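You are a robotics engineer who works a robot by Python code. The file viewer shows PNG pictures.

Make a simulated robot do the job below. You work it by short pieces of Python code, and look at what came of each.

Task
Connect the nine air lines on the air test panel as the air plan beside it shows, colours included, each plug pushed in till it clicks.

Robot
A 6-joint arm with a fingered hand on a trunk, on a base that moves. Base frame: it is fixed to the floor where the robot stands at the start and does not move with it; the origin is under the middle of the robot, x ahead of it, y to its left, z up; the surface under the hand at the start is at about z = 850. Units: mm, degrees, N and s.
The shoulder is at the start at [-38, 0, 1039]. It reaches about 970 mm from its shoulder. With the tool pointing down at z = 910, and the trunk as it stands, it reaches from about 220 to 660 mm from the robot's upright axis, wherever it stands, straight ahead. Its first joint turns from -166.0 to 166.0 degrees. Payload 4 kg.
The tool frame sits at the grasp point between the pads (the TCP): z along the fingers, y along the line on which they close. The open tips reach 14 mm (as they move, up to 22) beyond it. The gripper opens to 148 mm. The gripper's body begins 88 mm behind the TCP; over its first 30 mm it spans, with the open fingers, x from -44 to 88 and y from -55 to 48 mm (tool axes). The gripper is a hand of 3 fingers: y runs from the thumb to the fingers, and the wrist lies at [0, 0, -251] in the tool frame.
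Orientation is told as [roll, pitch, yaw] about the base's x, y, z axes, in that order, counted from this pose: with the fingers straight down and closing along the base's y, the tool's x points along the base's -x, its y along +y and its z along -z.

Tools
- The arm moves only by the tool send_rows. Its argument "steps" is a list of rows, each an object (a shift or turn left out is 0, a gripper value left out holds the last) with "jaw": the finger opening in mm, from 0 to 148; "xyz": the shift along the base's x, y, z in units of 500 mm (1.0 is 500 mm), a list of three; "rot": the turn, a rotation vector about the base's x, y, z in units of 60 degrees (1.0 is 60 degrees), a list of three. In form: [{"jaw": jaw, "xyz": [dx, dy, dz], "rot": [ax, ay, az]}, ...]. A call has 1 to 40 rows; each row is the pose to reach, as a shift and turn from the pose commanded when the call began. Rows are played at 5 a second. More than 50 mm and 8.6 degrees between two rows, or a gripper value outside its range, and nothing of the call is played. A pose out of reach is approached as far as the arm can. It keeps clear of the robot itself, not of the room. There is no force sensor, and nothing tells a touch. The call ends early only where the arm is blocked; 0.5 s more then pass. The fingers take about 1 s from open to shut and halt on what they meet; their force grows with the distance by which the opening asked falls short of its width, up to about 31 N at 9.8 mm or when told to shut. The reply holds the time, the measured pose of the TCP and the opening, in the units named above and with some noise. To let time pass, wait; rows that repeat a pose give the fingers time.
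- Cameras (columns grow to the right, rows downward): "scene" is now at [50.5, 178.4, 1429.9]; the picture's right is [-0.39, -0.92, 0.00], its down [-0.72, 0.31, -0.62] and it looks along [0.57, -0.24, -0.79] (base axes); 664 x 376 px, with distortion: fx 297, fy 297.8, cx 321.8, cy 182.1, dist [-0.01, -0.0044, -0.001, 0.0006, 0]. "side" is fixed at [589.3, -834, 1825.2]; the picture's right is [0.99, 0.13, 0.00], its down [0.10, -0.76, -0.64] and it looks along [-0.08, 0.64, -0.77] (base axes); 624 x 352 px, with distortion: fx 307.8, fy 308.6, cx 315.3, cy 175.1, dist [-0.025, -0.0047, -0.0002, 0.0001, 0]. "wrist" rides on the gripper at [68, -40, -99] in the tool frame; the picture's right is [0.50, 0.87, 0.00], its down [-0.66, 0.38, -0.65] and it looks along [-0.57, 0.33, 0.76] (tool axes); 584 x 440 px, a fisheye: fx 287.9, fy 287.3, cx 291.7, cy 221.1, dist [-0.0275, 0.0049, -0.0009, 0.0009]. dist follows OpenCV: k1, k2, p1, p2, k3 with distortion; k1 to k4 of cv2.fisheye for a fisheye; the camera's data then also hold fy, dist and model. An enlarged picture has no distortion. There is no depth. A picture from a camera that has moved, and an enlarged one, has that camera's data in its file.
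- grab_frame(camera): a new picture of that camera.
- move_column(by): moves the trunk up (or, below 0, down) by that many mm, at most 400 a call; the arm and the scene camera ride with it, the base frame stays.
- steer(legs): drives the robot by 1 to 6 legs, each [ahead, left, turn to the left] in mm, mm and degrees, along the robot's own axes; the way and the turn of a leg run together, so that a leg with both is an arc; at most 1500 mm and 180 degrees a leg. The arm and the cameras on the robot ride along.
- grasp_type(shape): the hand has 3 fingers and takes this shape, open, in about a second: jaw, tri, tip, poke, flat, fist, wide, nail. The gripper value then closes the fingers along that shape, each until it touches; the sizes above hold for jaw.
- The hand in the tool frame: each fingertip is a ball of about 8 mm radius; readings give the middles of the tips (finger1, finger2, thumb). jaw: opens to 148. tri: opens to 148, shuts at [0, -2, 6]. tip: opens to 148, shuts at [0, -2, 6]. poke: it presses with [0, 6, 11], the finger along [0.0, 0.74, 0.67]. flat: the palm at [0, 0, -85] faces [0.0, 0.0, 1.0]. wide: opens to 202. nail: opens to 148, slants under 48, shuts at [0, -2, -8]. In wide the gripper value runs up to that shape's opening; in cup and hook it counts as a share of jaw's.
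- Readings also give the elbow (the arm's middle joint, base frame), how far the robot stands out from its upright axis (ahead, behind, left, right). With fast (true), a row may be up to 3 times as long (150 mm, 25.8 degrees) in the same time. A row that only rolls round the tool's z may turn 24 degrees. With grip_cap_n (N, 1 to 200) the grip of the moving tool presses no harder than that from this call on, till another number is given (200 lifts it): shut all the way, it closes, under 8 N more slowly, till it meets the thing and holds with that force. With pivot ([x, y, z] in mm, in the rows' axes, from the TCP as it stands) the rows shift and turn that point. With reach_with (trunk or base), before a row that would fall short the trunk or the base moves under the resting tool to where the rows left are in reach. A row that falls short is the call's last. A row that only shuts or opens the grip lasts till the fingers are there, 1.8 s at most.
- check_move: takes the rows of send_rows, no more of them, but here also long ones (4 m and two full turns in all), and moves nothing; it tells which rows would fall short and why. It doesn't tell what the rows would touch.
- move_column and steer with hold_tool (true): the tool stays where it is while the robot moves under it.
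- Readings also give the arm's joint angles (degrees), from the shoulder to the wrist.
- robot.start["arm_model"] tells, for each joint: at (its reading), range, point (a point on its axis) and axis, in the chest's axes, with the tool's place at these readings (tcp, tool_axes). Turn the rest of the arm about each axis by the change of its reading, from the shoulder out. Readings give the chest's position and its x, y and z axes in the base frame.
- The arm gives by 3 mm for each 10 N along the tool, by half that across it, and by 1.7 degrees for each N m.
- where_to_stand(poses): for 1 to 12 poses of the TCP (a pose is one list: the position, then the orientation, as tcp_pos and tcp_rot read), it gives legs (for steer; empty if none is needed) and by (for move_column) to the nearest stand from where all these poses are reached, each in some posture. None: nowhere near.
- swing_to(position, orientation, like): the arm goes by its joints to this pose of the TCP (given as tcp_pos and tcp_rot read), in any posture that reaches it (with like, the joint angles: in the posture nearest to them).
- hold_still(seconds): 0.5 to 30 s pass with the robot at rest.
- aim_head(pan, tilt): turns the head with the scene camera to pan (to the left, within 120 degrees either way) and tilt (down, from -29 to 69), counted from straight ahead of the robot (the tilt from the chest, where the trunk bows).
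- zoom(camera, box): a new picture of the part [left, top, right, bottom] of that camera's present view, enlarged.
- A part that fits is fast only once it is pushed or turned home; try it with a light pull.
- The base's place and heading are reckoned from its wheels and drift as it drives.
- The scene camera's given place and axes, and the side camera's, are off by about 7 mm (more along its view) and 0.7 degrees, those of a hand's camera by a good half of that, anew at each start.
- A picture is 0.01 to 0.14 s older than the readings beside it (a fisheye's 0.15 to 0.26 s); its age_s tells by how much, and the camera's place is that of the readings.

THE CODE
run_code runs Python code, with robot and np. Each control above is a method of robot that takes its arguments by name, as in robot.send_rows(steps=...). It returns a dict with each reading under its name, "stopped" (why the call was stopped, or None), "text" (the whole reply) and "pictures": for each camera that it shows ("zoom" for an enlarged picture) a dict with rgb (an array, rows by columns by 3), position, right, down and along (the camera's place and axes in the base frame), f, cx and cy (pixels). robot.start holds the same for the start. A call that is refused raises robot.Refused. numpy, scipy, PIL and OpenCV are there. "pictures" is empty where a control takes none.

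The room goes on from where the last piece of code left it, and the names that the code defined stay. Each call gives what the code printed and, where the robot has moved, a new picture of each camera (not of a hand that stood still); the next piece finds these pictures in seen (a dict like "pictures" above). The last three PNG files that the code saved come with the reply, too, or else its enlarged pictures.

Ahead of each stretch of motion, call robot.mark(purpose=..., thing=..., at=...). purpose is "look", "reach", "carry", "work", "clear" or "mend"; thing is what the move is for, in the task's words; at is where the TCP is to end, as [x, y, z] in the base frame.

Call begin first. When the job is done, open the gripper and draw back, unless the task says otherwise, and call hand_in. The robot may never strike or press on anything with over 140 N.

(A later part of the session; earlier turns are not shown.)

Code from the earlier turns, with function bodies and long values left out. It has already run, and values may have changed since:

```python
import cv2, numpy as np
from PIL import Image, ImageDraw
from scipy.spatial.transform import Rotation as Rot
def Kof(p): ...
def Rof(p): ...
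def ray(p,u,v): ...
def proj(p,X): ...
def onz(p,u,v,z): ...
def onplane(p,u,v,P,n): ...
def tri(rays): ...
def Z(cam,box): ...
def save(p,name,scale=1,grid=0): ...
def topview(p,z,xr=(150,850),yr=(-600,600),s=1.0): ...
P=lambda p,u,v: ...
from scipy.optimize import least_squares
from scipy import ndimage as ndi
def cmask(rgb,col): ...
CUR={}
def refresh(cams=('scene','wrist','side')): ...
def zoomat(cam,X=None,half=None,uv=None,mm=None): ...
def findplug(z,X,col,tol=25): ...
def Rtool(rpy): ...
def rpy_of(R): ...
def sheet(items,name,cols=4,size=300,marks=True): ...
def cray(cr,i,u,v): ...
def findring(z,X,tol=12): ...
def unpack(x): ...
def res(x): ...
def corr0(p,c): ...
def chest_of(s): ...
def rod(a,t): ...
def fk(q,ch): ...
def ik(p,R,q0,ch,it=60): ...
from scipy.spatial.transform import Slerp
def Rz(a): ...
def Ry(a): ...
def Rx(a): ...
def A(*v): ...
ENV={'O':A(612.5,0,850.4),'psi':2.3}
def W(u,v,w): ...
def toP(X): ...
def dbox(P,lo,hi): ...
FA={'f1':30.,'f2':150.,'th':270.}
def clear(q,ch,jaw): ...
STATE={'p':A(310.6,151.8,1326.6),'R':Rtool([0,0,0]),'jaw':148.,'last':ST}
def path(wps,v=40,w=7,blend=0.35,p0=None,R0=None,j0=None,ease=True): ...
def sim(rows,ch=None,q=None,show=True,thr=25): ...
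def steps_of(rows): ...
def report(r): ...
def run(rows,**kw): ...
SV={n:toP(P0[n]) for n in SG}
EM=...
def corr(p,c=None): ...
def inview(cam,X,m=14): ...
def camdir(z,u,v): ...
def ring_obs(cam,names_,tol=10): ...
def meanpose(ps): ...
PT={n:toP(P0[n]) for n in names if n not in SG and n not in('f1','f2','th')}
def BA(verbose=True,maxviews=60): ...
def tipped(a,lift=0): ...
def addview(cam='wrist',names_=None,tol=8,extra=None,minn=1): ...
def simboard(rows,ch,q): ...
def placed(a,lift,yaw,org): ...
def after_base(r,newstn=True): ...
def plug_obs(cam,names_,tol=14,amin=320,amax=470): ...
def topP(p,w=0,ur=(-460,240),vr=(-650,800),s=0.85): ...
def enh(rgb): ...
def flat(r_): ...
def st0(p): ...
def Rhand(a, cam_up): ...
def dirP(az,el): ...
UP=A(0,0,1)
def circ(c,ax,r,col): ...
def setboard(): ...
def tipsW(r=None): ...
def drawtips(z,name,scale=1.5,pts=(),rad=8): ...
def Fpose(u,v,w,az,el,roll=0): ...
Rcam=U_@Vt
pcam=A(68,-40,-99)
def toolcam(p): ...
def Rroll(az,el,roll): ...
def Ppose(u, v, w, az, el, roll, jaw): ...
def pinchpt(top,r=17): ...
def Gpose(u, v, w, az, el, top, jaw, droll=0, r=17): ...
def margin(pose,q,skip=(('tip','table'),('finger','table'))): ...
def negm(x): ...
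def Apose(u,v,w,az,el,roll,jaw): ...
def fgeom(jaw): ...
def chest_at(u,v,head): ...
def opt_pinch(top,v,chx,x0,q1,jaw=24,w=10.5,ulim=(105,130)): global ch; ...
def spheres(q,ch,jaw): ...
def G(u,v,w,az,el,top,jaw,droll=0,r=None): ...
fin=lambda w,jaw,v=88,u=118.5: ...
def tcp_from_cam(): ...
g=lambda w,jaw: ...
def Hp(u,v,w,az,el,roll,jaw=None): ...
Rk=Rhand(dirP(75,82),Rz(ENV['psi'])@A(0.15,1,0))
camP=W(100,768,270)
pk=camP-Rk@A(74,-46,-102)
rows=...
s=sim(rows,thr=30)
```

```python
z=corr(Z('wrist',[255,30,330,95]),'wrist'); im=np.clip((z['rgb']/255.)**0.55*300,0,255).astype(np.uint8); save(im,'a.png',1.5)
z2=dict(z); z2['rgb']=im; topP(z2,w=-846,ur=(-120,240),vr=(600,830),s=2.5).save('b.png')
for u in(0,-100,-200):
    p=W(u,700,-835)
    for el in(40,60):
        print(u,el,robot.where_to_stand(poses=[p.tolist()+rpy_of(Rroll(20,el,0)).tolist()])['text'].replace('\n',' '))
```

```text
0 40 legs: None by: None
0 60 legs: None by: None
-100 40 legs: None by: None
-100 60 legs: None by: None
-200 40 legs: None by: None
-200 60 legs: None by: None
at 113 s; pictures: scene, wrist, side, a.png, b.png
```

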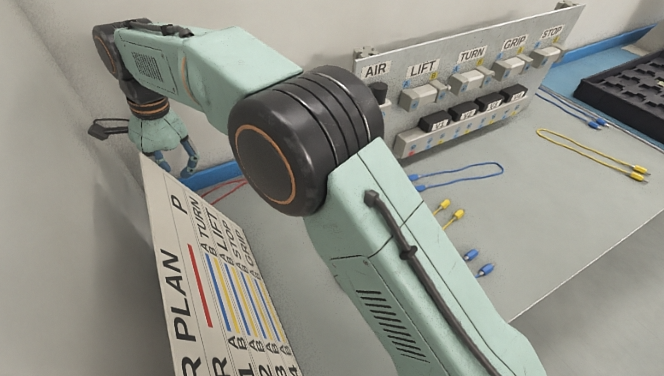

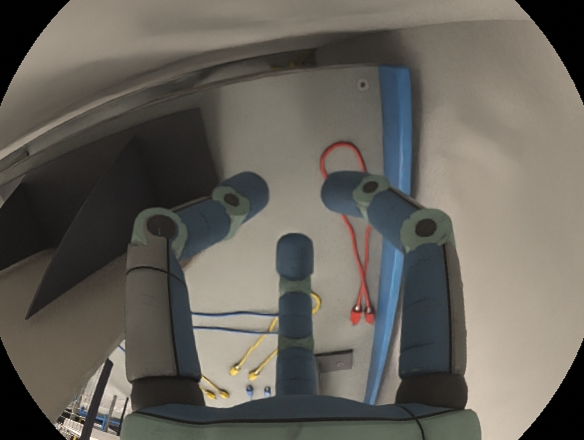

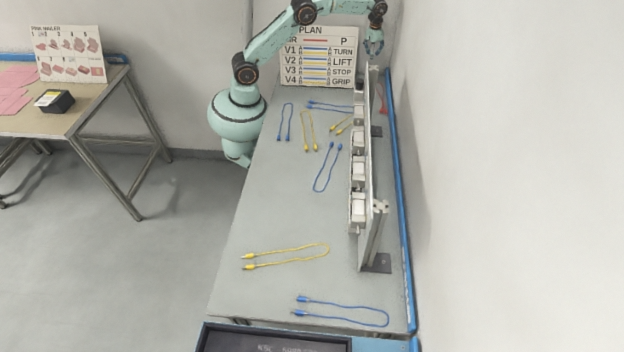

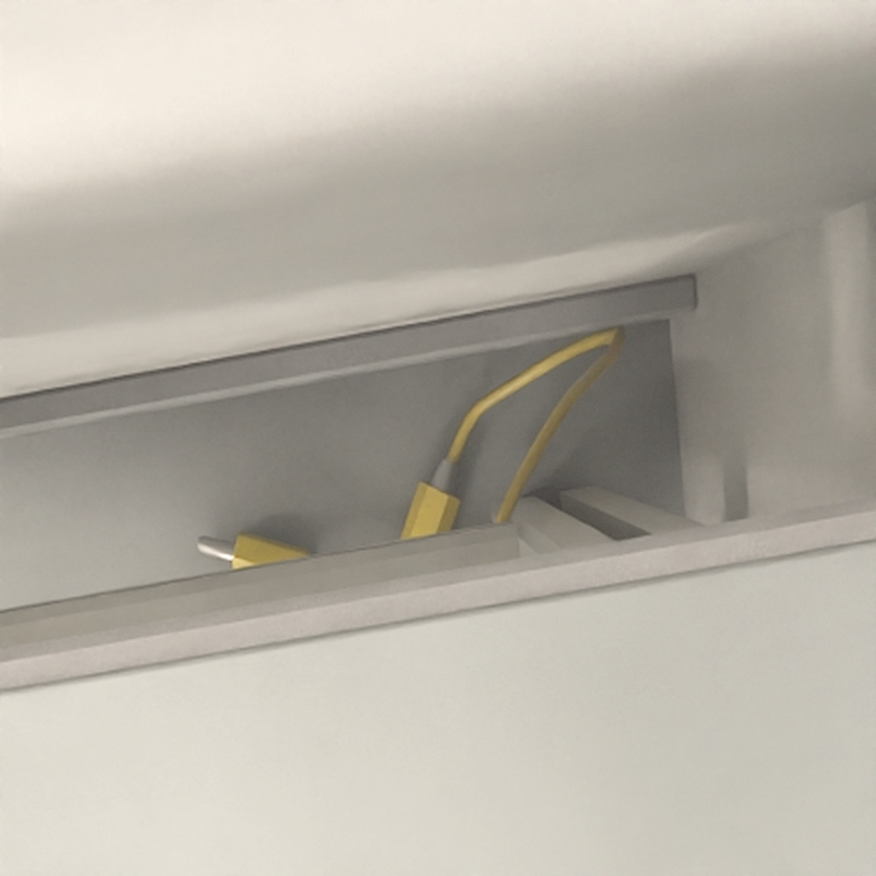

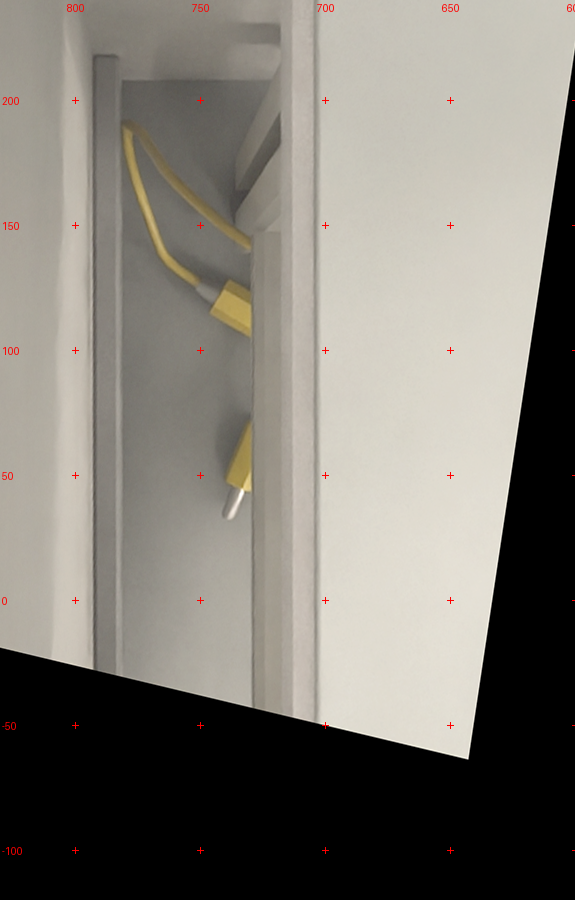

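```python
for z_ in(15,60,120,200,300,400):
    out=[]
    for el in(90,70,50):
        R=Rroll(0,min(el,89.9),0); t=robot.where_to_stand(poses=[[300,300,z_]+rpy_of(R).tolist()]); out.append((el,t['legs'],t['by']))
    print(z_,out)
```

```text
15 [(90, None, None), (70, None, None), (50, None, None)]
60 [(90, None, None), (70, None, None), (50, None, None)]
120 [(90, [[0.0, -75.0, 0.0], [0.0, 0.0, -15.0]], -100.0), (70, [[-75.0, -75.0, 0.0], [0.0, 0.0, -15.0]], -100.0), (50, None, None)]
200 [(90, [[-75.0, 0.0, 0.0]], -100.0), (70, [[-75.0, 0.0, 0.0]], -100.0), (50, [[-150.0, -150.0, 0.0]], -100.0)]
300 [(90, [[-75.0, -75.0, 0.0]], 0.0), (70, [[-75.0, 0.0, 0.0]], 0.0), (50, [[-75.0, 0.0, 0.0]], 0.0)]
400 [(90, [], 0.0), (70, [], 0.0), (50, [[-75.0, 0.0, 0.0]], 0.0)]
at 113 s; pictures: scene, wrist, side
```

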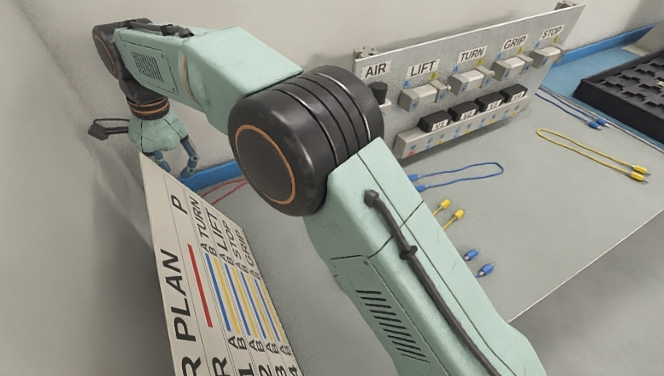

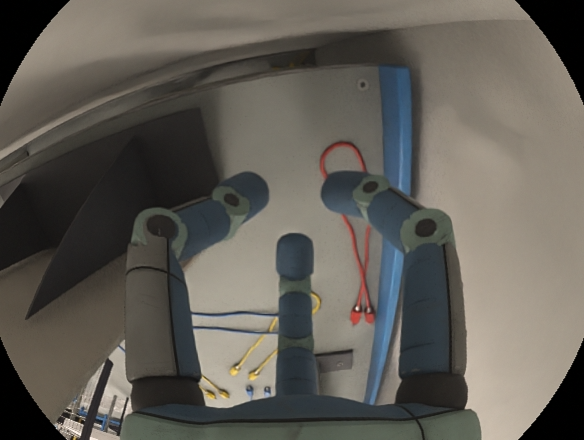

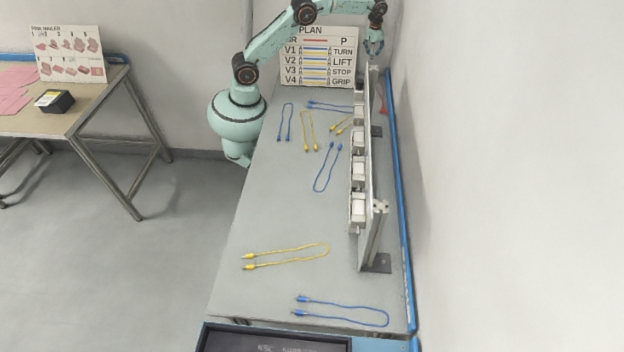

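```python
z=corr(zoomat('wrist',W(160,420,7),mm=70)); save(z,'a.png',1.3); topP(z,w=7,ur=(100,200),vr=(350,500),s=6).save('b.png')
zs=st0(corr(zoomat('side',W(160,420,7),half=25))); topP(zs,w=7,ur=(100,200),vr=(350,500),s=6).save('c.png')
```

```text
at 113 s; pictures: a.png, b.png, c.png
```

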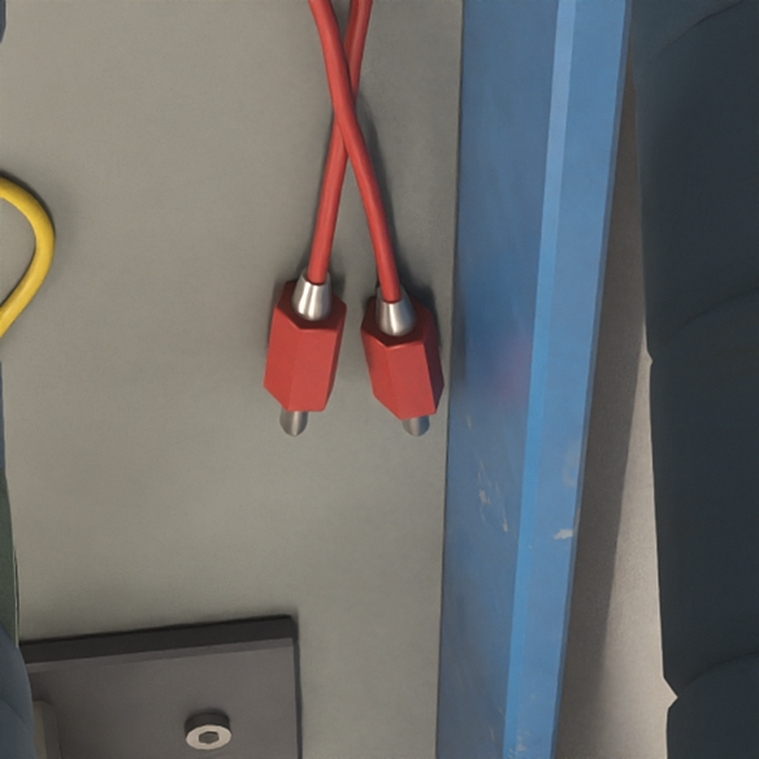

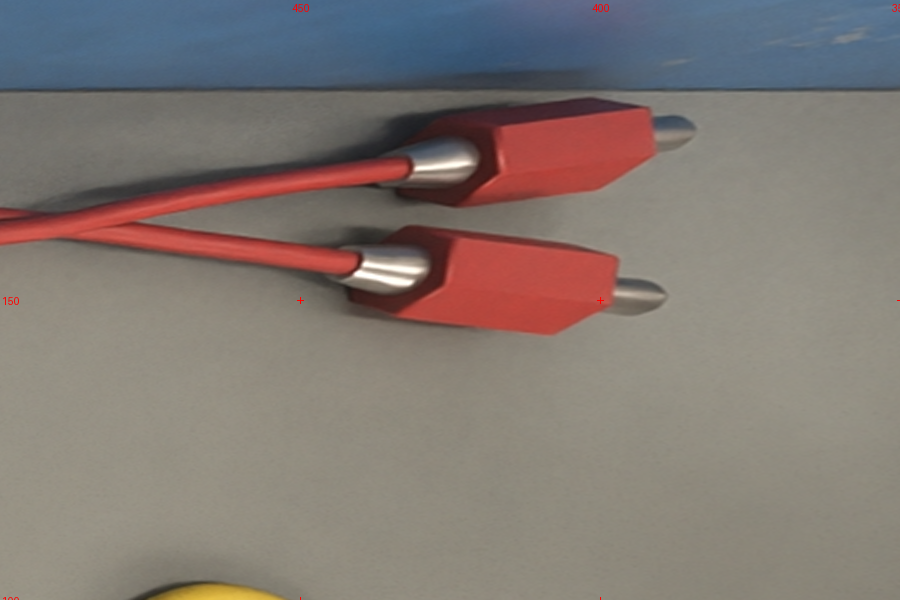

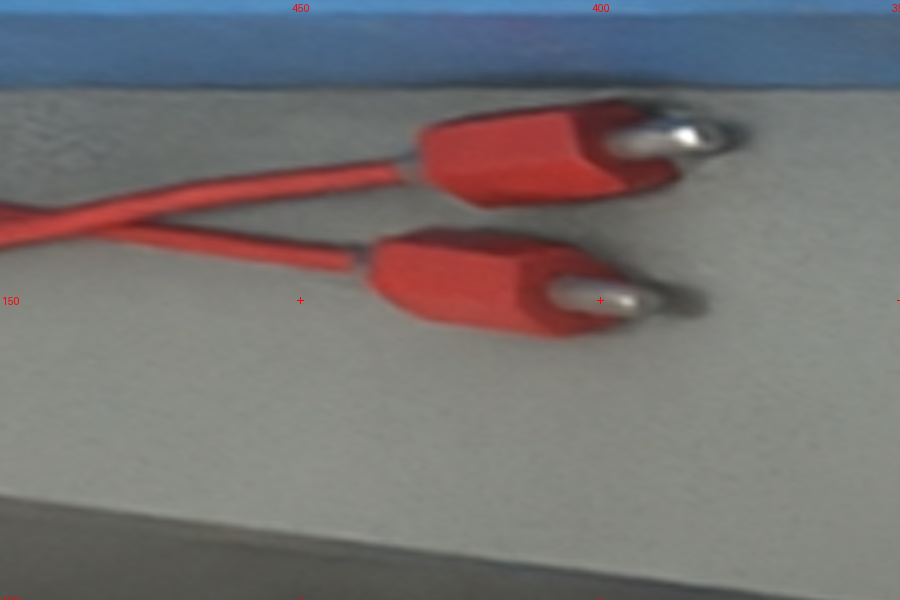

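```python
from scipy.spatial import ConvexHull
PL={'L':26.0,'AF':14.2,'stem':14.5,'cone':9.0}
def hexverts(c,ax,up,L=None,AF=None):
    L=L or PL['L']; AF=AF or PL['AF']; ax=ax/np.linalg.norm(ax); up=up-ax*(up@ax); up/=np.linalg.norm(up); sd=np.cross(up,ax)
    a=np.radians(np.arange(0,360,60)); ring=AF/np.sqrt(3)*(np.outer(np.cos(a),sd)+np.outer(np.sin(a),up))
    return np.vstack([c+ring+ax*L/2,c+ring-ax*L/2])
def sdf(z,col):
    m=cmask(cv2.GaussianBlur(z['rgb'],(0,0),0.8),col)
    if col=='b':
        h=cv2.cvtColor(cv2.GaussianBlur(z['rgb'],(0,0),0.8),cv2.COLOR_RGB2HSV).astype(int); m&=(h[...,0]>=105)&(h[...,1]>120)
    m=ndi.binary_closing(m,iterations=2); m=ndi.binary_fill_holes(m) if False else m
    return m,ndi.distance_transform_edt(~m)-ndi.distance_transform_edt(m)
def outline(uv,n=70):
    h=uv[ConvexHull(uv).vertices]; k=np.argmin(h[:,0]+0.37*h[:,1]); h=np.roll(h,-k,0); h=np.vstack([h,h[:1]]); s=np.r_[0,np.cumsum(np.linalg.norm(np.diff(h,axis=0),axis=1))]
    t=np.linspace(0,s[-1],n,endpoint=False); return np.stack([np.interp(t,s,h[:,0]),np.interp(t,s,h[:,1])],1)
def fit_table(z,col,u,v,az,free=False,w=None):
    m,D=sdf(z,col); X=W(u,v,7); s=z['f']/((X-z['position'])@z['along'])
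    f=findplug(z,X,col,25)
    if f is not None and w is None: u,v=toP(onz(z,*f[0],ENV['O'][2]+7))[:2]
    def model(x):
        AF=x[4] if free else PL['AF']
        return hexverts(W(x[0],x[1],AF/2 if w is None else w),dirP(x[2],0),UP,x[3] if free else None,AF)
    def rs(x):
        o=outline(proj(z,model(x))); return ndi.map_coordinates(D,[o[:,1],o[:,0]],order=1,mode='nearest')/s
    best=None
    for da in(0,-15,15):
        so=least_squares(rs,[u,v,az+da]+([26,14.2] if free else []),loss='cauchy',f_scale=0.35,diff_step=None,x_scale=[1,1,3]+([1,1] if free else []),jac=lambda x:np.stack([(rs(x+e*0.15)-rs(x-e*0.15))/0.3 for e in np.eye(len(x))],1))
        if best is None or so.cost<best.cost: best=so
    return best.x,float(np.mean(np.abs(best.fun)<0.5)),model(best.x)
def drawplug(d,z,c,ax,up,scale,off=(0,0),col='lime'):
    P2=lambda X:[tuple((p+0.5)*scale-np.array(off)) for p in proj(z,X)]
    V=P2(hexverts(c,ax,up))
    for k in(0,6): d.line(V[k:k+6]+[V[k]],fill=col)
    for i in range(6): d.line([V[i],V[i+6]],fill=col)
    d.line(P2([c-ax*(PL['L']/2+PL['cone']),c+ax*(PL['L']/2+PL['stem'])]),fill='red')
def crop_fit(z,c,ax,size=300,mm=75,up=UP):
    s=z['f']/((c-z['position'])@z['along']); sc=size/(mm*s); uv=proj(z,c)[0]
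    im=Image.fromarray(z['rgb']).resize((int(z['rgb'].shape[1]*sc),int(z['rgb'].shape[0]*sc)),Image.LANCZOS); off=((uv+0.5)*sc-size/2).astype(int)
    im=im.crop((off[0],off[1],off[0]+size,off[1]+size)); drawplug(ImageDraw.Draw(im),z,c,ax,up,sc,off); return im
def tile(ims,name,cols=4):
    w,h=ims[0].size; out=Image.new('RGB',(w*min(cols,len(ims)),h*((len(ims)+cols-1)//cols)))
    for i,im in enumerate(ims): out.paste(im,((i%cols)*w,(i//cols)*h))
    out.save(name)
def zcam(cam,X,mm=40):
    cc=corr(CUR[cam],cam); cc=st0(cc) if cam=='side' else cc
    z=corr(zoomat(cam,uv=proj(cc,X)[0],half=mm*cc['f']/np.linalg.norm(X-cc['position']))); return st0(z) if cam=='side' else z
PLUG={}
def measure(name,cam,guess=None,free=False):
    u,v,az=guess or PLUG[name]; z=zcam(cam,W(u,v,7)); x,q,_=fit_table(z,name[0].lower(),u,v,az,free)
    print(name,cam,x,'fit %.2f'%q); PLUG[name]=tuple(x[:3]); return crop_fit(z,W(x[0],x[1],7.1),dirP(x[2],0))
AZ0={'B1a':-90,'B1b':-90,'B2a':180,'B2b':180,'B3a':80,'B3b':80,'Y1a':-78,'Y1b':-78,'Y2a':-125,'Y2b':-125,'Y3a':-162,'Y3b':-162,'B4a':180,'B4b':180}
for n in AZ0: PLUG[n]=(PT[n][0],PT[n][1],AZ0[n])
ims=[measure(n,'side',free=True) for n in('B2a','B2b','Y2a','Y3a')]+[measure(n,'scene',free=True) for n in('Y1a','Y1b','B1a','B1b')]
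tile(ims,'a.png')
```

```text
B2a side [-200.1  463.8  173.    23.3   11.4] fit 0.81
B2b side [-204.5  424.2  172.6   23.    11.5] fit 0.79
Y2a side [-34.5 272.4   9.5  -0.   -0. ] fit 1.00
Y3a side [-325.2 -398.3 -164.3   24.6   13.8] fit 0.90
Y1a scene [-152.2  137.9  -77.7   25.    13.5] fit 0.89
Y1b scene [-191.2  129.5  -77.9   24.8   13.6] fit 0.90
B1a scene [-290.5  179.5  -86.8   18.5   -0. ] fit 1.00
B1b scene [-324.4  181.3  -87.3   24.8   13.2] fit 0.64
at 113 s; pictures: a.png
```

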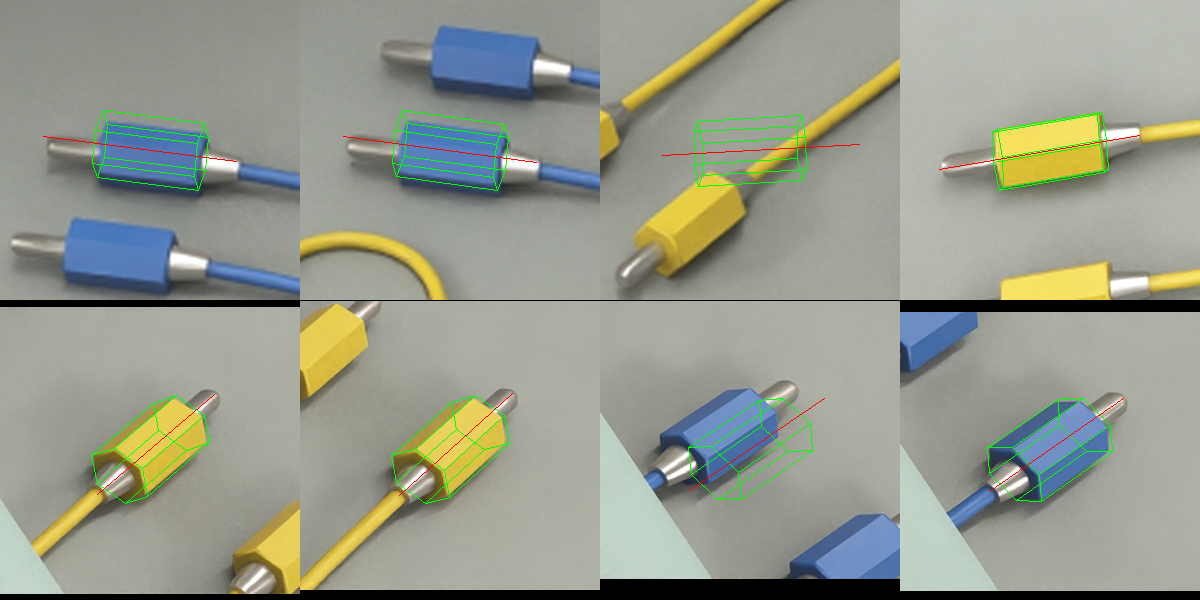

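```python
PL.update(L=25.5,AF=13.8)
def pmask(z,col):
    g=cv2.GaussianBlur(z['rgb'],(0,0),0.8).astype(float); R_,G_,B_=g[...,0],g[...,1],g[...,2]; S=g.sum(2)+20
    if col=='b': m=((B_-R_)/S>0.125)&((B_-G_)>0.85*(G_-R_))
    elif col=='y': m=((np.minimum(R_,G_*1.15)-B_)/S>0.16)&(G_>0.65*R_)
    else: m=((R_-G_)/S>0.15)
    return m
def sdf(z,col):
    m=ndi.binary_closing(pmask(z,col),iterations=2)
    return m,ndi.distance_transform_edt(~m)-ndi.distance_transform_edt(m)
for n in AZ0: PLUG[n]=(PT[n][0],PT[n][1],AZ0[n])
ims=[measure(n,'side') for n in('B2a','B2b','Y2a','B3a')]+[measure(n,'scene') for n in('Y1a','Y1b','B1a','B1b')]
tile(ims,'a.png')
EL=40; BACK=5.0
def pickpose(name,top,w=8.5,jaw=28,back=BACK,el=EL,r=None,fwd=0):
    u,v,az=PLUG[name]; a=np.radians(az); return G(u-(back-fwd)*np.cos(a),v-(back-fwd)*np.sin(a),w,az,el,top,jaw,0,r=r)
for nm in('B2a','B2b'):
    hov=pickpose(nm,'th',w=30,fwd=-10)
    rows=path([Hp(85,590,230,0,88,-100+0,28),Hp(-80,470,200,-150,70,80,28),hov],v=35,w=8); sim(rows,thr=20)
```

```text
B2a side [-199.4  460.8  174.7] fit 0.69
B2b side [-203.3  421.2  173.2] fit 0.77
Y2a side [ -48.3  243.9 -126.6] fit 0.87
B3a side [-42.  147.2  76.9] fit 0.80
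Y1a scene [-152.3  138.3  -77.9] fit 0.84
Y1b scene [-191.3  129.9  -78. ] fit 0.84
B1a scene [-284.3  184.   -87.4] fit 0.74
B1b scene [-324.4  181.8  -87.3] fit 0.76
16 rows; ik err 0.0 max dq 7 limit margin 25 min|q5| 76 q [ -1.6  29.7 100.9   3.2  88.8   3. ] []
16 rows; ik err 0.0 max dq 8 limit margin 26 min|q5| 77 q [  3.5  29.5 101.3   1.1  88.6   0. ] []
at 113 s; pictures: a.png
```

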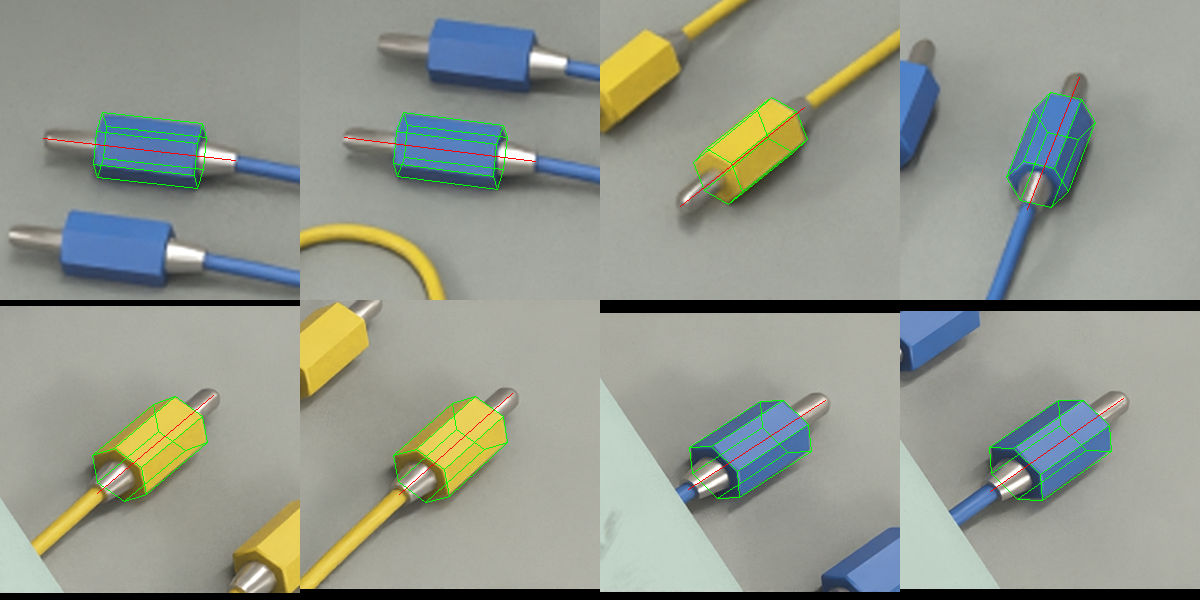

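```python
hov=pickpose('B2b','th',w=32,fwd=-12)
rows=path([Hp(80,590,230,0,88,-100,28),Hp(-90,460,170,-160,62,70,28),hov],v=40,w=8); sim(rows,thr=20)
robot.mark(purpose='reach',thing='blue air line for V1 A',at=pickpose('B2b','th')[0].tolist())
r=run(rows); print(r['fingertips'])
refresh(); ims=[measure('B2b','wrist'),measure('B2b','scene'),measure('B2b','side')]; tile(ims,'a.png')
```

```text
14 rows; ik err 0.0 max dq 8 limit margin 22 min|q5| 77 q [  3.6  29.5 100.8   1.1  89.1   0. ] []
t 116.6 stopped None tcp [404.1, 413.7, 897.0] [-49.9, 0.1, -94.4] err [0.2 1.8 1.2] [ 0.1 -0.1 -0.1] open 28.1
[[19.0, 10.6, 6.3], [-19.4, 11.2, 5.6], [-0.1, -22.3, 5.4]]
B2b wrist [-202.1  423.6  174. ] fit 0.56
B2b scene [-204.2  423.1  173.2] fit 0.80
B2b side [-203.2  421.3  173.1] fit 0.67
at 117 s; pictures: scene, wrist, side, a.png
```

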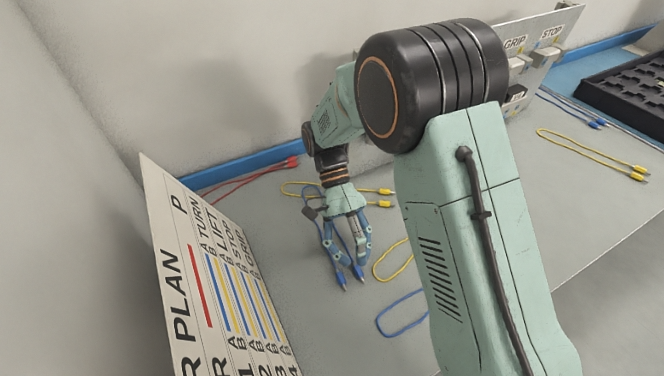

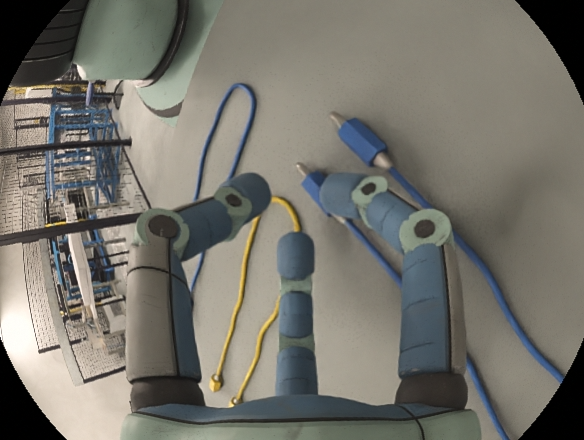

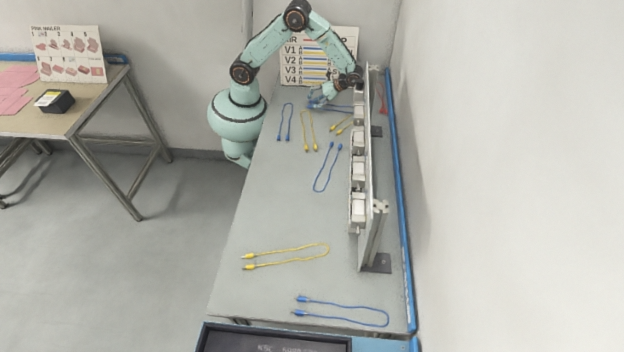

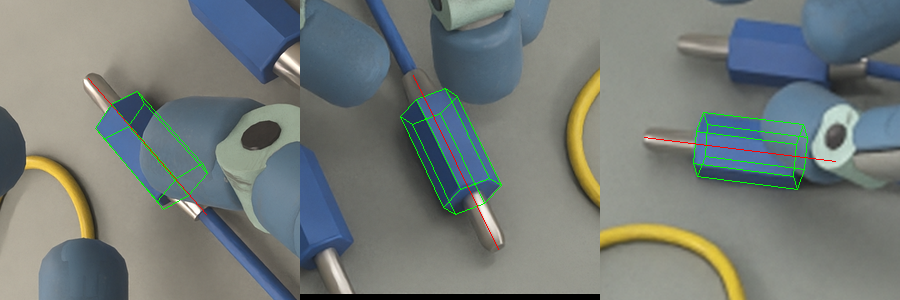

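```python
PLUG['B2b']=(-202.6,422.6,173.6)
rows=path([pickpose('B2b','th',w=16,fwd=-2),pickpose('B2b','th',w=7.5)],v=7); sim(rows,thr=8)
r=run(rows); print(r['fingertips'],[toP(t) for t in tipsW()])
refresh(); z=zcam('wrist',W(*PLUG['B2b'][:2],7),32); drawtips(z,'a.png',scale=1); z=zcam('scene',W(*PLUG['B2b'][:2],7),50); drawtips(z,'b.png',scale=1)
```

```text
5 rows; ik err 0.0 max dq 1 limit margin 26 min|q5| 85 q [  3.2  31.1 103.4   1.   85.   -0. ] [(-1, 'tip-table', 4), (4, 'finger-table', 4)]
t 118.0 stopped None tcp [392.9, 416.2, 870.7] [-49.9, -0.1, -93.7] err [ 0.3  1.9 -0.6] [-0.1 -0.1  0.1] open 28.2
[[19.0, 10.6, 6.3], [-19.4, 11.2, 5.6], [-0.1, -22.3, 5.4]] [array([-195.6,  442.9,    7. ]), array([-198.9,  404.6,    7. ]), array([-218.1,  426.2,   32.7])]
at 118 s; pictures: scene, wrist, side, a.png, b.png
```

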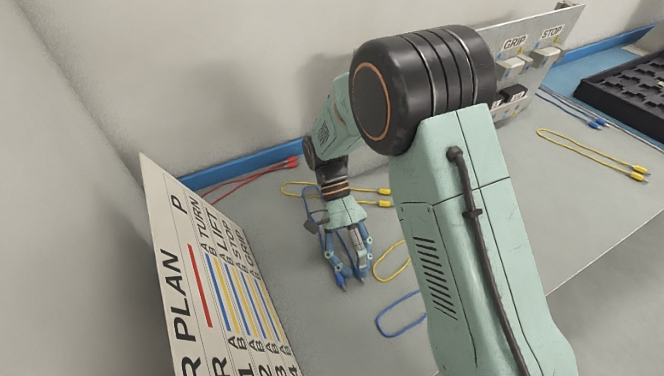

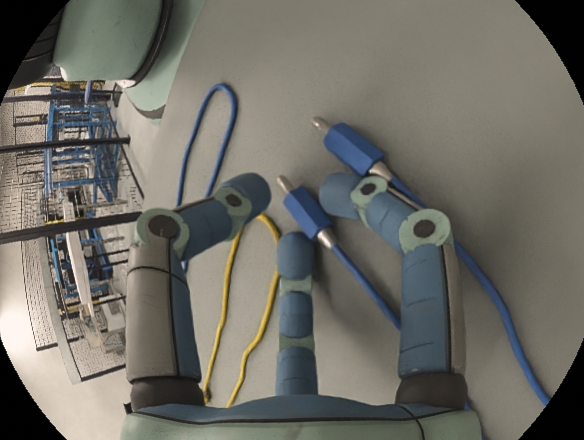

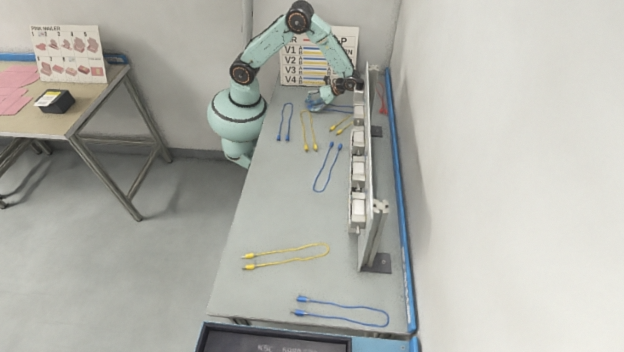

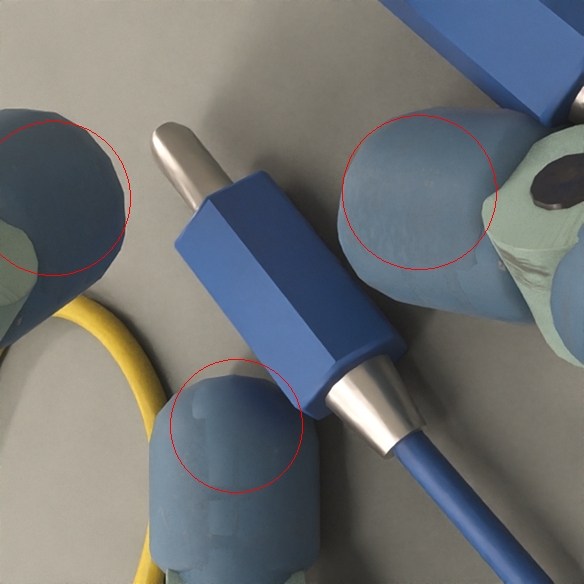

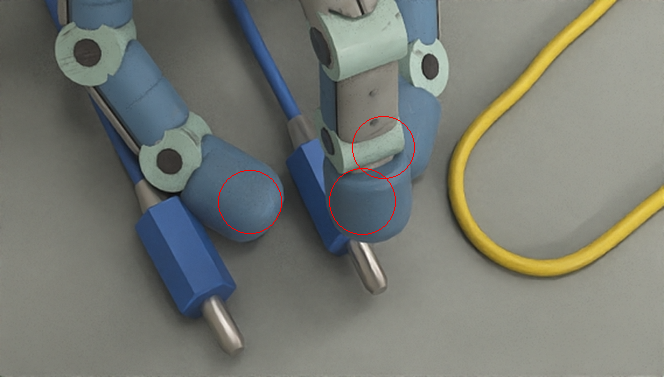

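```python
pp=lambda jaw,r_,w=7.5: pickpose('B2b','th',w=w,jaw=jaw,r=r_)
rows=[pp(23,19.5),pp(18,17),pp(13,15.5),pp(10,15.5)]
r=run(rows,grip_cap_n=8); print(r['fingertips'],[toP(t) for t in tipsW()])
refresh(); z=zcam('wrist',W(*PLUG['B2b'][:2],7),32); drawtips(z,'a.png',scale=1); z=zcam('scene',W(*PLUG['B2b'][:2],7),50); drawtips(z,'b.png',scale=1)
```

```text
t 124.5 stopped None tcp [396.6, 415.0, 870.5] [-49.9, -0.2, -93.7] err [2.  0.9 1.7] [-0.2 -0.1  0.1] open 14.7
[[10.7, 2.7, 4.4], [-10.8, 2.8, 3.5], [0.6, -8.2, 2.0]] [array([-196.5,  433.6,   14. ]), array([-198.1,  412.2,   14.6]), array([-202.7,  424.2,   23.9])]
at 125 s; pictures: scene, wrist, side, a.png, b.png
```

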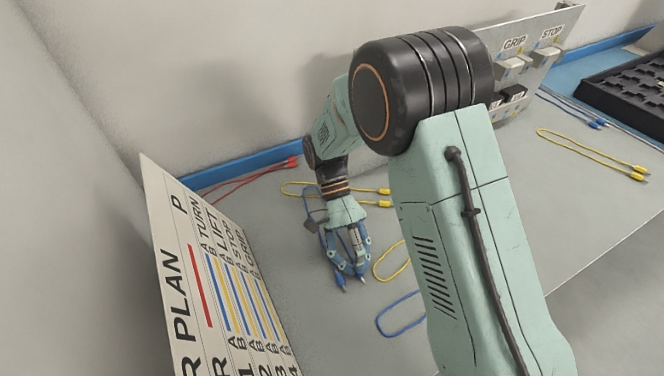

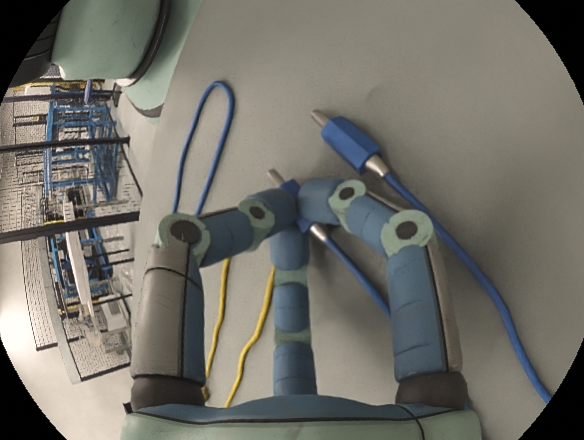

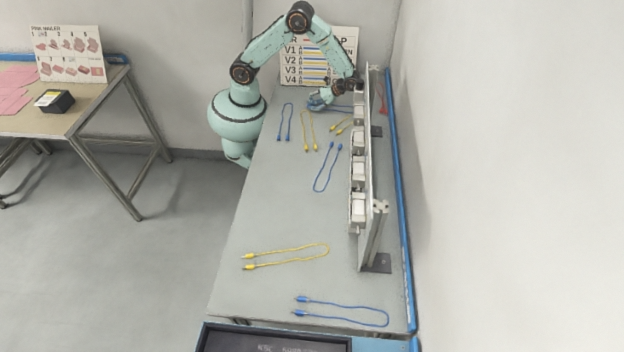

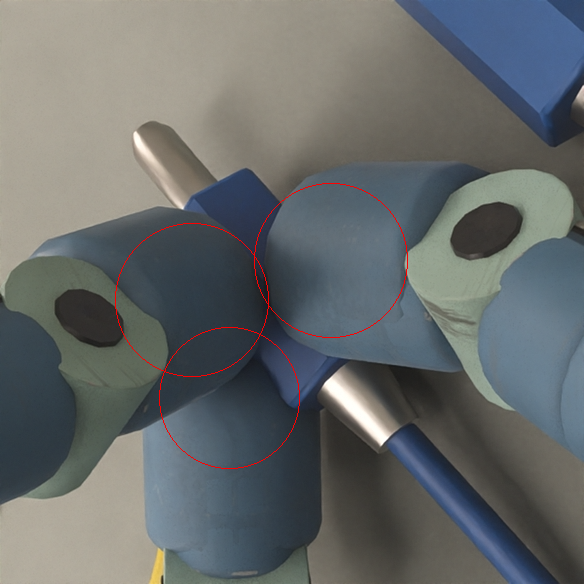

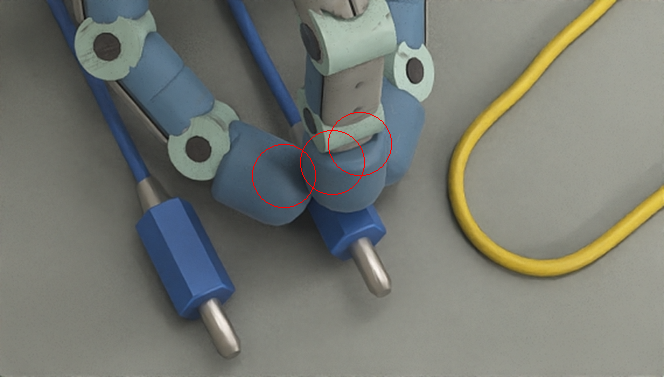

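```python
robot.mark(purpose='carry',thing='blue air line for V1 A',at=pp(8,15.5,45)[0].tolist())
rows=[pp(8,15.5,9),pp(8,15.5,13),pp(8,15.5,22),pp(8,15.5,35),pp(8,15.5,45)]
r=run(rows,grip_cap_n=14); print(r['fingertips'],[toP(t) for t in tipsW()])
X=np.array(r['tcp_pos'])+Rtool(r['tcp_rot'])@A(0,6,10)
refresh(); z=zcam('wrist',X,32); drawtips(z,'a.png',scale=1); z=zcam('scene',X,50); drawtips(z,'b.png',scale=1); z=zcam('side',X,50); drawtips(z,'c.png',scale=1)
```

```text
t 126.0 stopped None tcp [397.5, 414.1, 907.3] [-50.2, 0.1, -93.7] err [ 2.9 -0.   1. ] [0.1 0.2 0.1] open 15.0
[[10.9, 2.3, 4.4], [-10.3, 1.8, 3.5], [0.0, -6.3, 0.6]] [array([-195.9,  433. ,   51.2]), array([-197.8,  411.8,   52.1]), array([-199.6,  422.4,   60.2])]
at 126 s; pictures: scene, wrist, side, a.png, b.png, c.png
```

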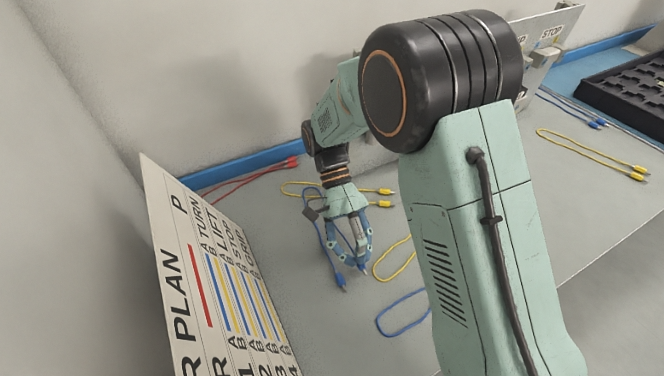

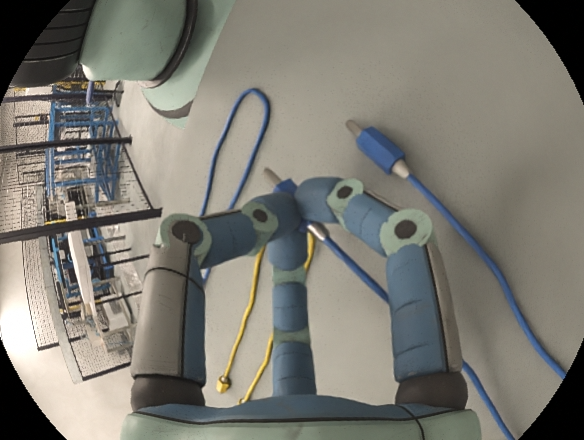

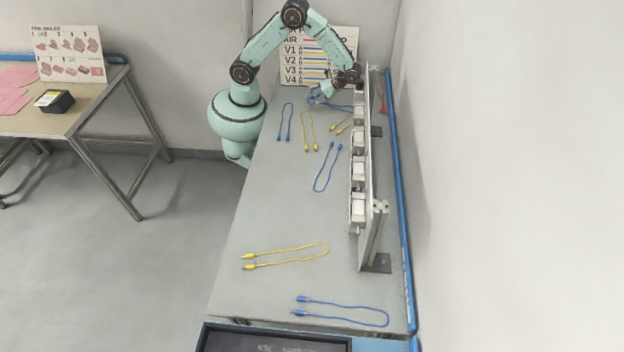

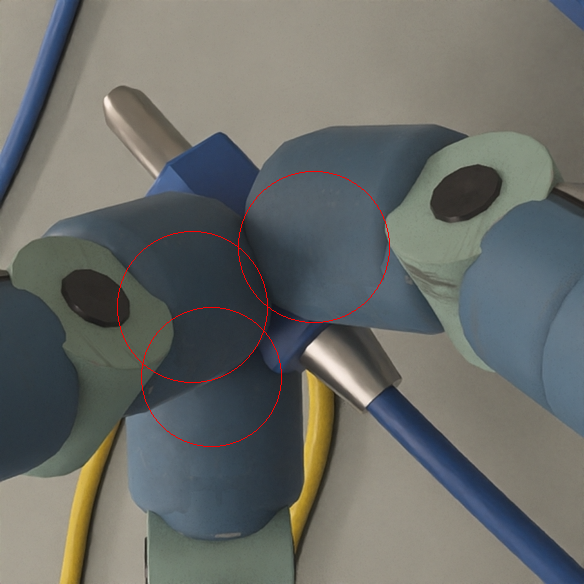

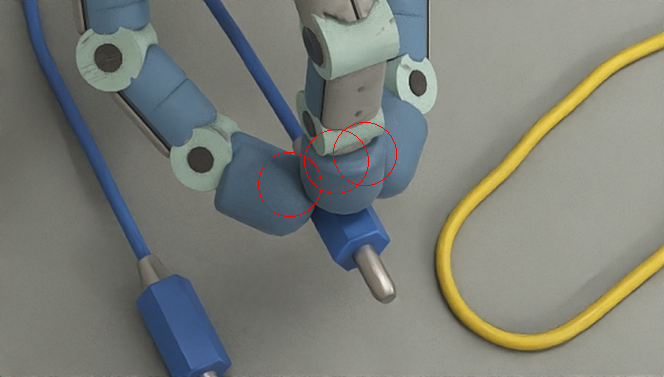

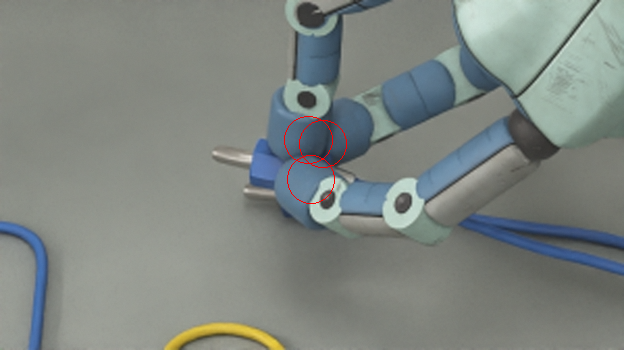

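```python
def to_tool(z):
    # the zoom's camera expressed in the tool frame (wrist camera only; z already corrected)
    q=dict(z); q['position']=pcam+Rcam@EM['wrist'][:3]; Rr=Rcam@Rot.from_rotvec(np.radians(EM['wrist'][3:])).as_matrix(); q['right'],q['down'],q['along']=Rr.T; return q
zw=zcam('wrist',X,32); zs=zcam('scene',X,50); zd=zcam('side',X,50)
Tn,Rn=tcp_from_cam()
tip,res_=tri([ray(zw,115,95),ray(zs,388,298),ray(zd,212,153)]); print('tip tool',Rn.T@(tip-Tn),res_,toP(tip))
for pair in([ray(zw,115,95),ray(zs,388,298)],[ray(zw,115,95),ray(zd,212,153)]): t_,e=tri(pair); print(Rn.T@(t_-Tn),e)
def inhand(z,tip_uv,cone_uv,top,L=49.0,guess=None):
    zt=to_tool(z); o,d1=ray(zt,*tip_uv); _,d2=ray(zt,*cone_uv); a=np.radians(FA[top]); lat=A(-np.sin(a),np.cos(a),0)
    def f(x):
        p1,p2=o+d1*x[0],o+d2*x[1]; ax=(p1-p2)/np.linalg.norm(p1-p2); pin=p2+ax*16
        return [(np.linalg.norm(p1-p2)-L)/0.3,pin@lat/0.5]
    so=least_squares(f,guess or [160,135]); p1,p2=o+d1*so.x[0],o+d2*so.x[1]; ax=(p1-p2)/np.linalg.norm(p1-p2)
    up=A(np.cos(a),np.sin(a),0)
    print('tip',p1,'cone',p2,'pitch above tool z %.1f yaw %.1f'%(np.degrees(np.arctan2(ax@up,ax[2])),np.degrees(np.arcsin(ax@lat))))
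    return p1,ax
for L in(48,49,50): inhand(zw,(115,95),(383,398),'th',L)
# the lying plug as a ruler
zt_=zcam('wrist',W(*PLUG['B2a'][:2],7),35); save(zt_,'a.png'); save(zw,'b.png')
```

```text
tip tool [ -0.7 -19.4  31.9] [0.7, 0.2, 0.9] [-232.4  426.8   49.1]
[ -0.9 -18.7  32. ] [0.1, 0.1]
[ -0.8 -19.4  32.1] [0.8, 0.8]
tip [  1.2 -19.5  28.1] cone [-0.6 16.8 -3.3] pitch above tool z 49.1 yaw 2.1
tip [  0.2 -19.1  29.8] cone [-0.1 16.4 -3.9] pitch above tool z 46.4 yaw 0.3
tip [ -0.7 -18.8  31.4] cone [ 0.3 16.  -4.5] pitch above tool z 44.2 yaw -1.2
at 126 s; pictures: a.png, b.png
```

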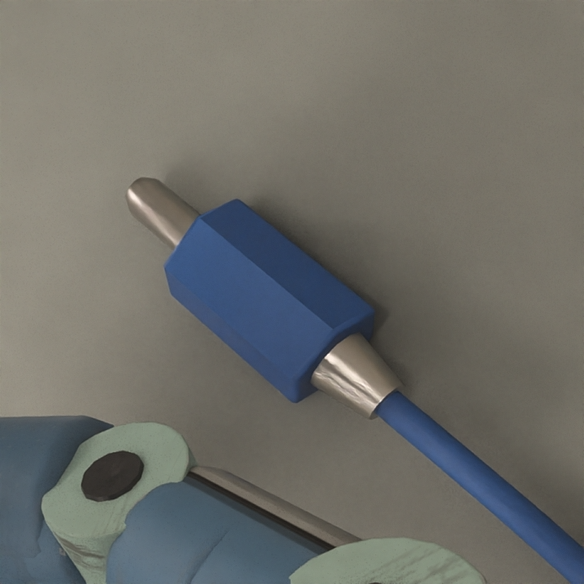

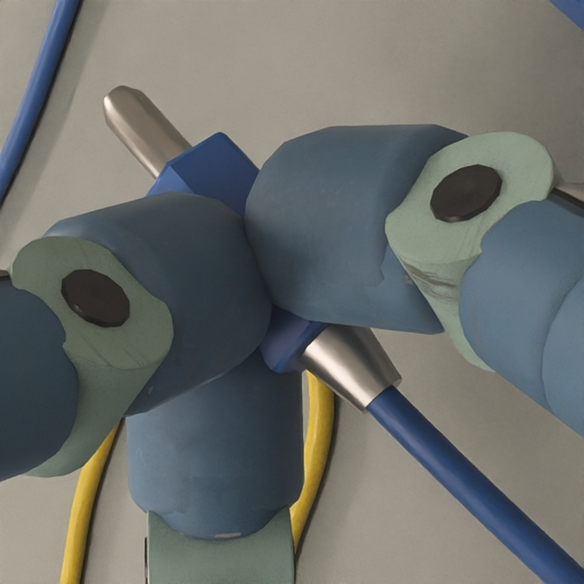

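```python
wz=ENV['O'][2]+6.9
p1,p2=onz(zt_,137,187,wz),onz(zt_,386,402,wz); print('length',np.linalg.norm(p1-p2),toP(p1),toP(p2))
PL['tot']=50.0
HELD={}
tipT,axT=inhand(zw,(115,95),(383,398),'th',50.0); HELD.update(tip=tipT,ax=axT,top='th')
def plugpose(pP,az=0,el=0,roll=0,jaw=None):
    # hand pose that puts the held stem's tip at panel point pP with the plug along (az, el); roll about the plug
    a=np.radians(FA[HELD['top']]); up=A(np.cos(a),np.sin(a),0); ax=HELD['ax']; up=up-ax*(up@ax); up/=np.linalg.norm(up)
    Ft=np.stack([ax,np.cross(up,ax),up],1); d=dirP(az,el); u2=UP-d*(UP@d); u2/=np.linalg.norm(u2); u2=Rot.from_rotvec(d*np.radians(roll)).apply(u2)
    R=np.stack([d,np.cross(u2,d),u2],1)@Ft.T
    return (W(*pP)-R@HELD['tip'],R,jaw)
def sockpose(n,gap,d=(0,0),roll=0,jaw=None,az=0,el=0): return plugpose(SV[n]+A(-gap,d[0],d[1]),az,el,roll,jaw)
rows=path([plugpose((-250,350,95),-150),plugpose((-200,220,110),-90),plugpose((-100,110,90),-25),sockpose('V1A',40),sockpose('V1A',12)],v=35,w=8); s=sim(rows,thr=15)
sim([sockpose('V1A',-14,jaw=8)],q=s['q'],thr=20)
```

```text
length 48.774727282866046 [-226.9  466.5    6.9] [-178.3  463.3    6.9]
tip [ -0.7 -18.8  31.4] cone [ 0.3 16.  -4.5] pitch above tool z 44.2 yaw -1.2
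25 rows; ik err 639.8 max dq 37 limit margin 0 min|q5| 15 q [  59.1   10.6  147.  -164.    50.9   22.1] []
1 rows; ik err 532.0 max dq 5 limit margin 0 min|q5| 46 q [  54.1   13.3  143.6 -164.    45.6   24.8] []
at 126 s; pictures: none, as the robot has not moved
```

```python
ch=chest_of(STATE['last'])
def allik(p,R,ch=None):
    ch=ch or chest_of(STATE['last']); out=[]
    sh=ch[0]+ch[1]@A(30,0,0); wr_=p-R[:,2]*251; a1=-np.degrees(np.arctan2(*(ch[1].T@(wr_-sh))[[1,0]]))
    for q4 in(-120,-40,40,120):
        for q5 in(-50,50):
            for q6 in(-120,0,120):
                q,e=ik(p,R,A(a1,20,90,q4,q5,q6),ch,it=40)
                if e<0.5 and not any(np.abs(q-o).max()<2 for o in out): out.append(q)
    return out
for n in('P','V1A','V2B','AIR','LA','TB'):
    p,R,_=sockpose(n,0); print(n,[q.round().tolist() for q in allik(p,R)])
rows=path([plugpose((-245,370,75),-160,25),plugpose((-200,240,75),-90,42),plugpose((-110,130,75),-20,30),sockpose('V1A',40,el=5),sockpose('V1A',12)],v=35,w=8); s=sim(rows,thr=15)
```

```text
P [[45.0, 18.0, 118.0, -87.0, -37.0, -125.0], [45.0, 18.0, 118.0, 93.0, 37.0, 55.0]]
V1A [[50.0, 23.0, 110.0, -94.0, -40.0, -120.0], [50.0, 23.0, 109.0, 86.0, 40.0, 60.0]]
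V2B [[59.0, 39.0, 81.0, -110.0, -50.0, -105.0], [59.0, 39.0, 81.0, 70.0, 50.0, 75.0]]
AIR [[33.0, -8.0, 124.0, -113.0, -30.0, -85.0], [33.0, -8.0, 124.0, 67.0, 30.0, 95.0]]
LA [[45.0, 1.0, 114.0, -113.0, -40.0, -91.0], [45.0, 1.0, 114.0, 67.0, 40.0, 89.0]]
TB [[61.0, 30.0, 74.0, -121.0, -59.0, -87.0], [61.0, 30.0, 74.0, 59.0, 59.0, 93.0]]
29 rows; ik err 676.2 max dq 16 limit margin 0 min|q5| 32 q [  51.4   22.2  111.1   86.    40.7 -172. ] []
at 126 s; pictures: none, as the robot has not moved
```

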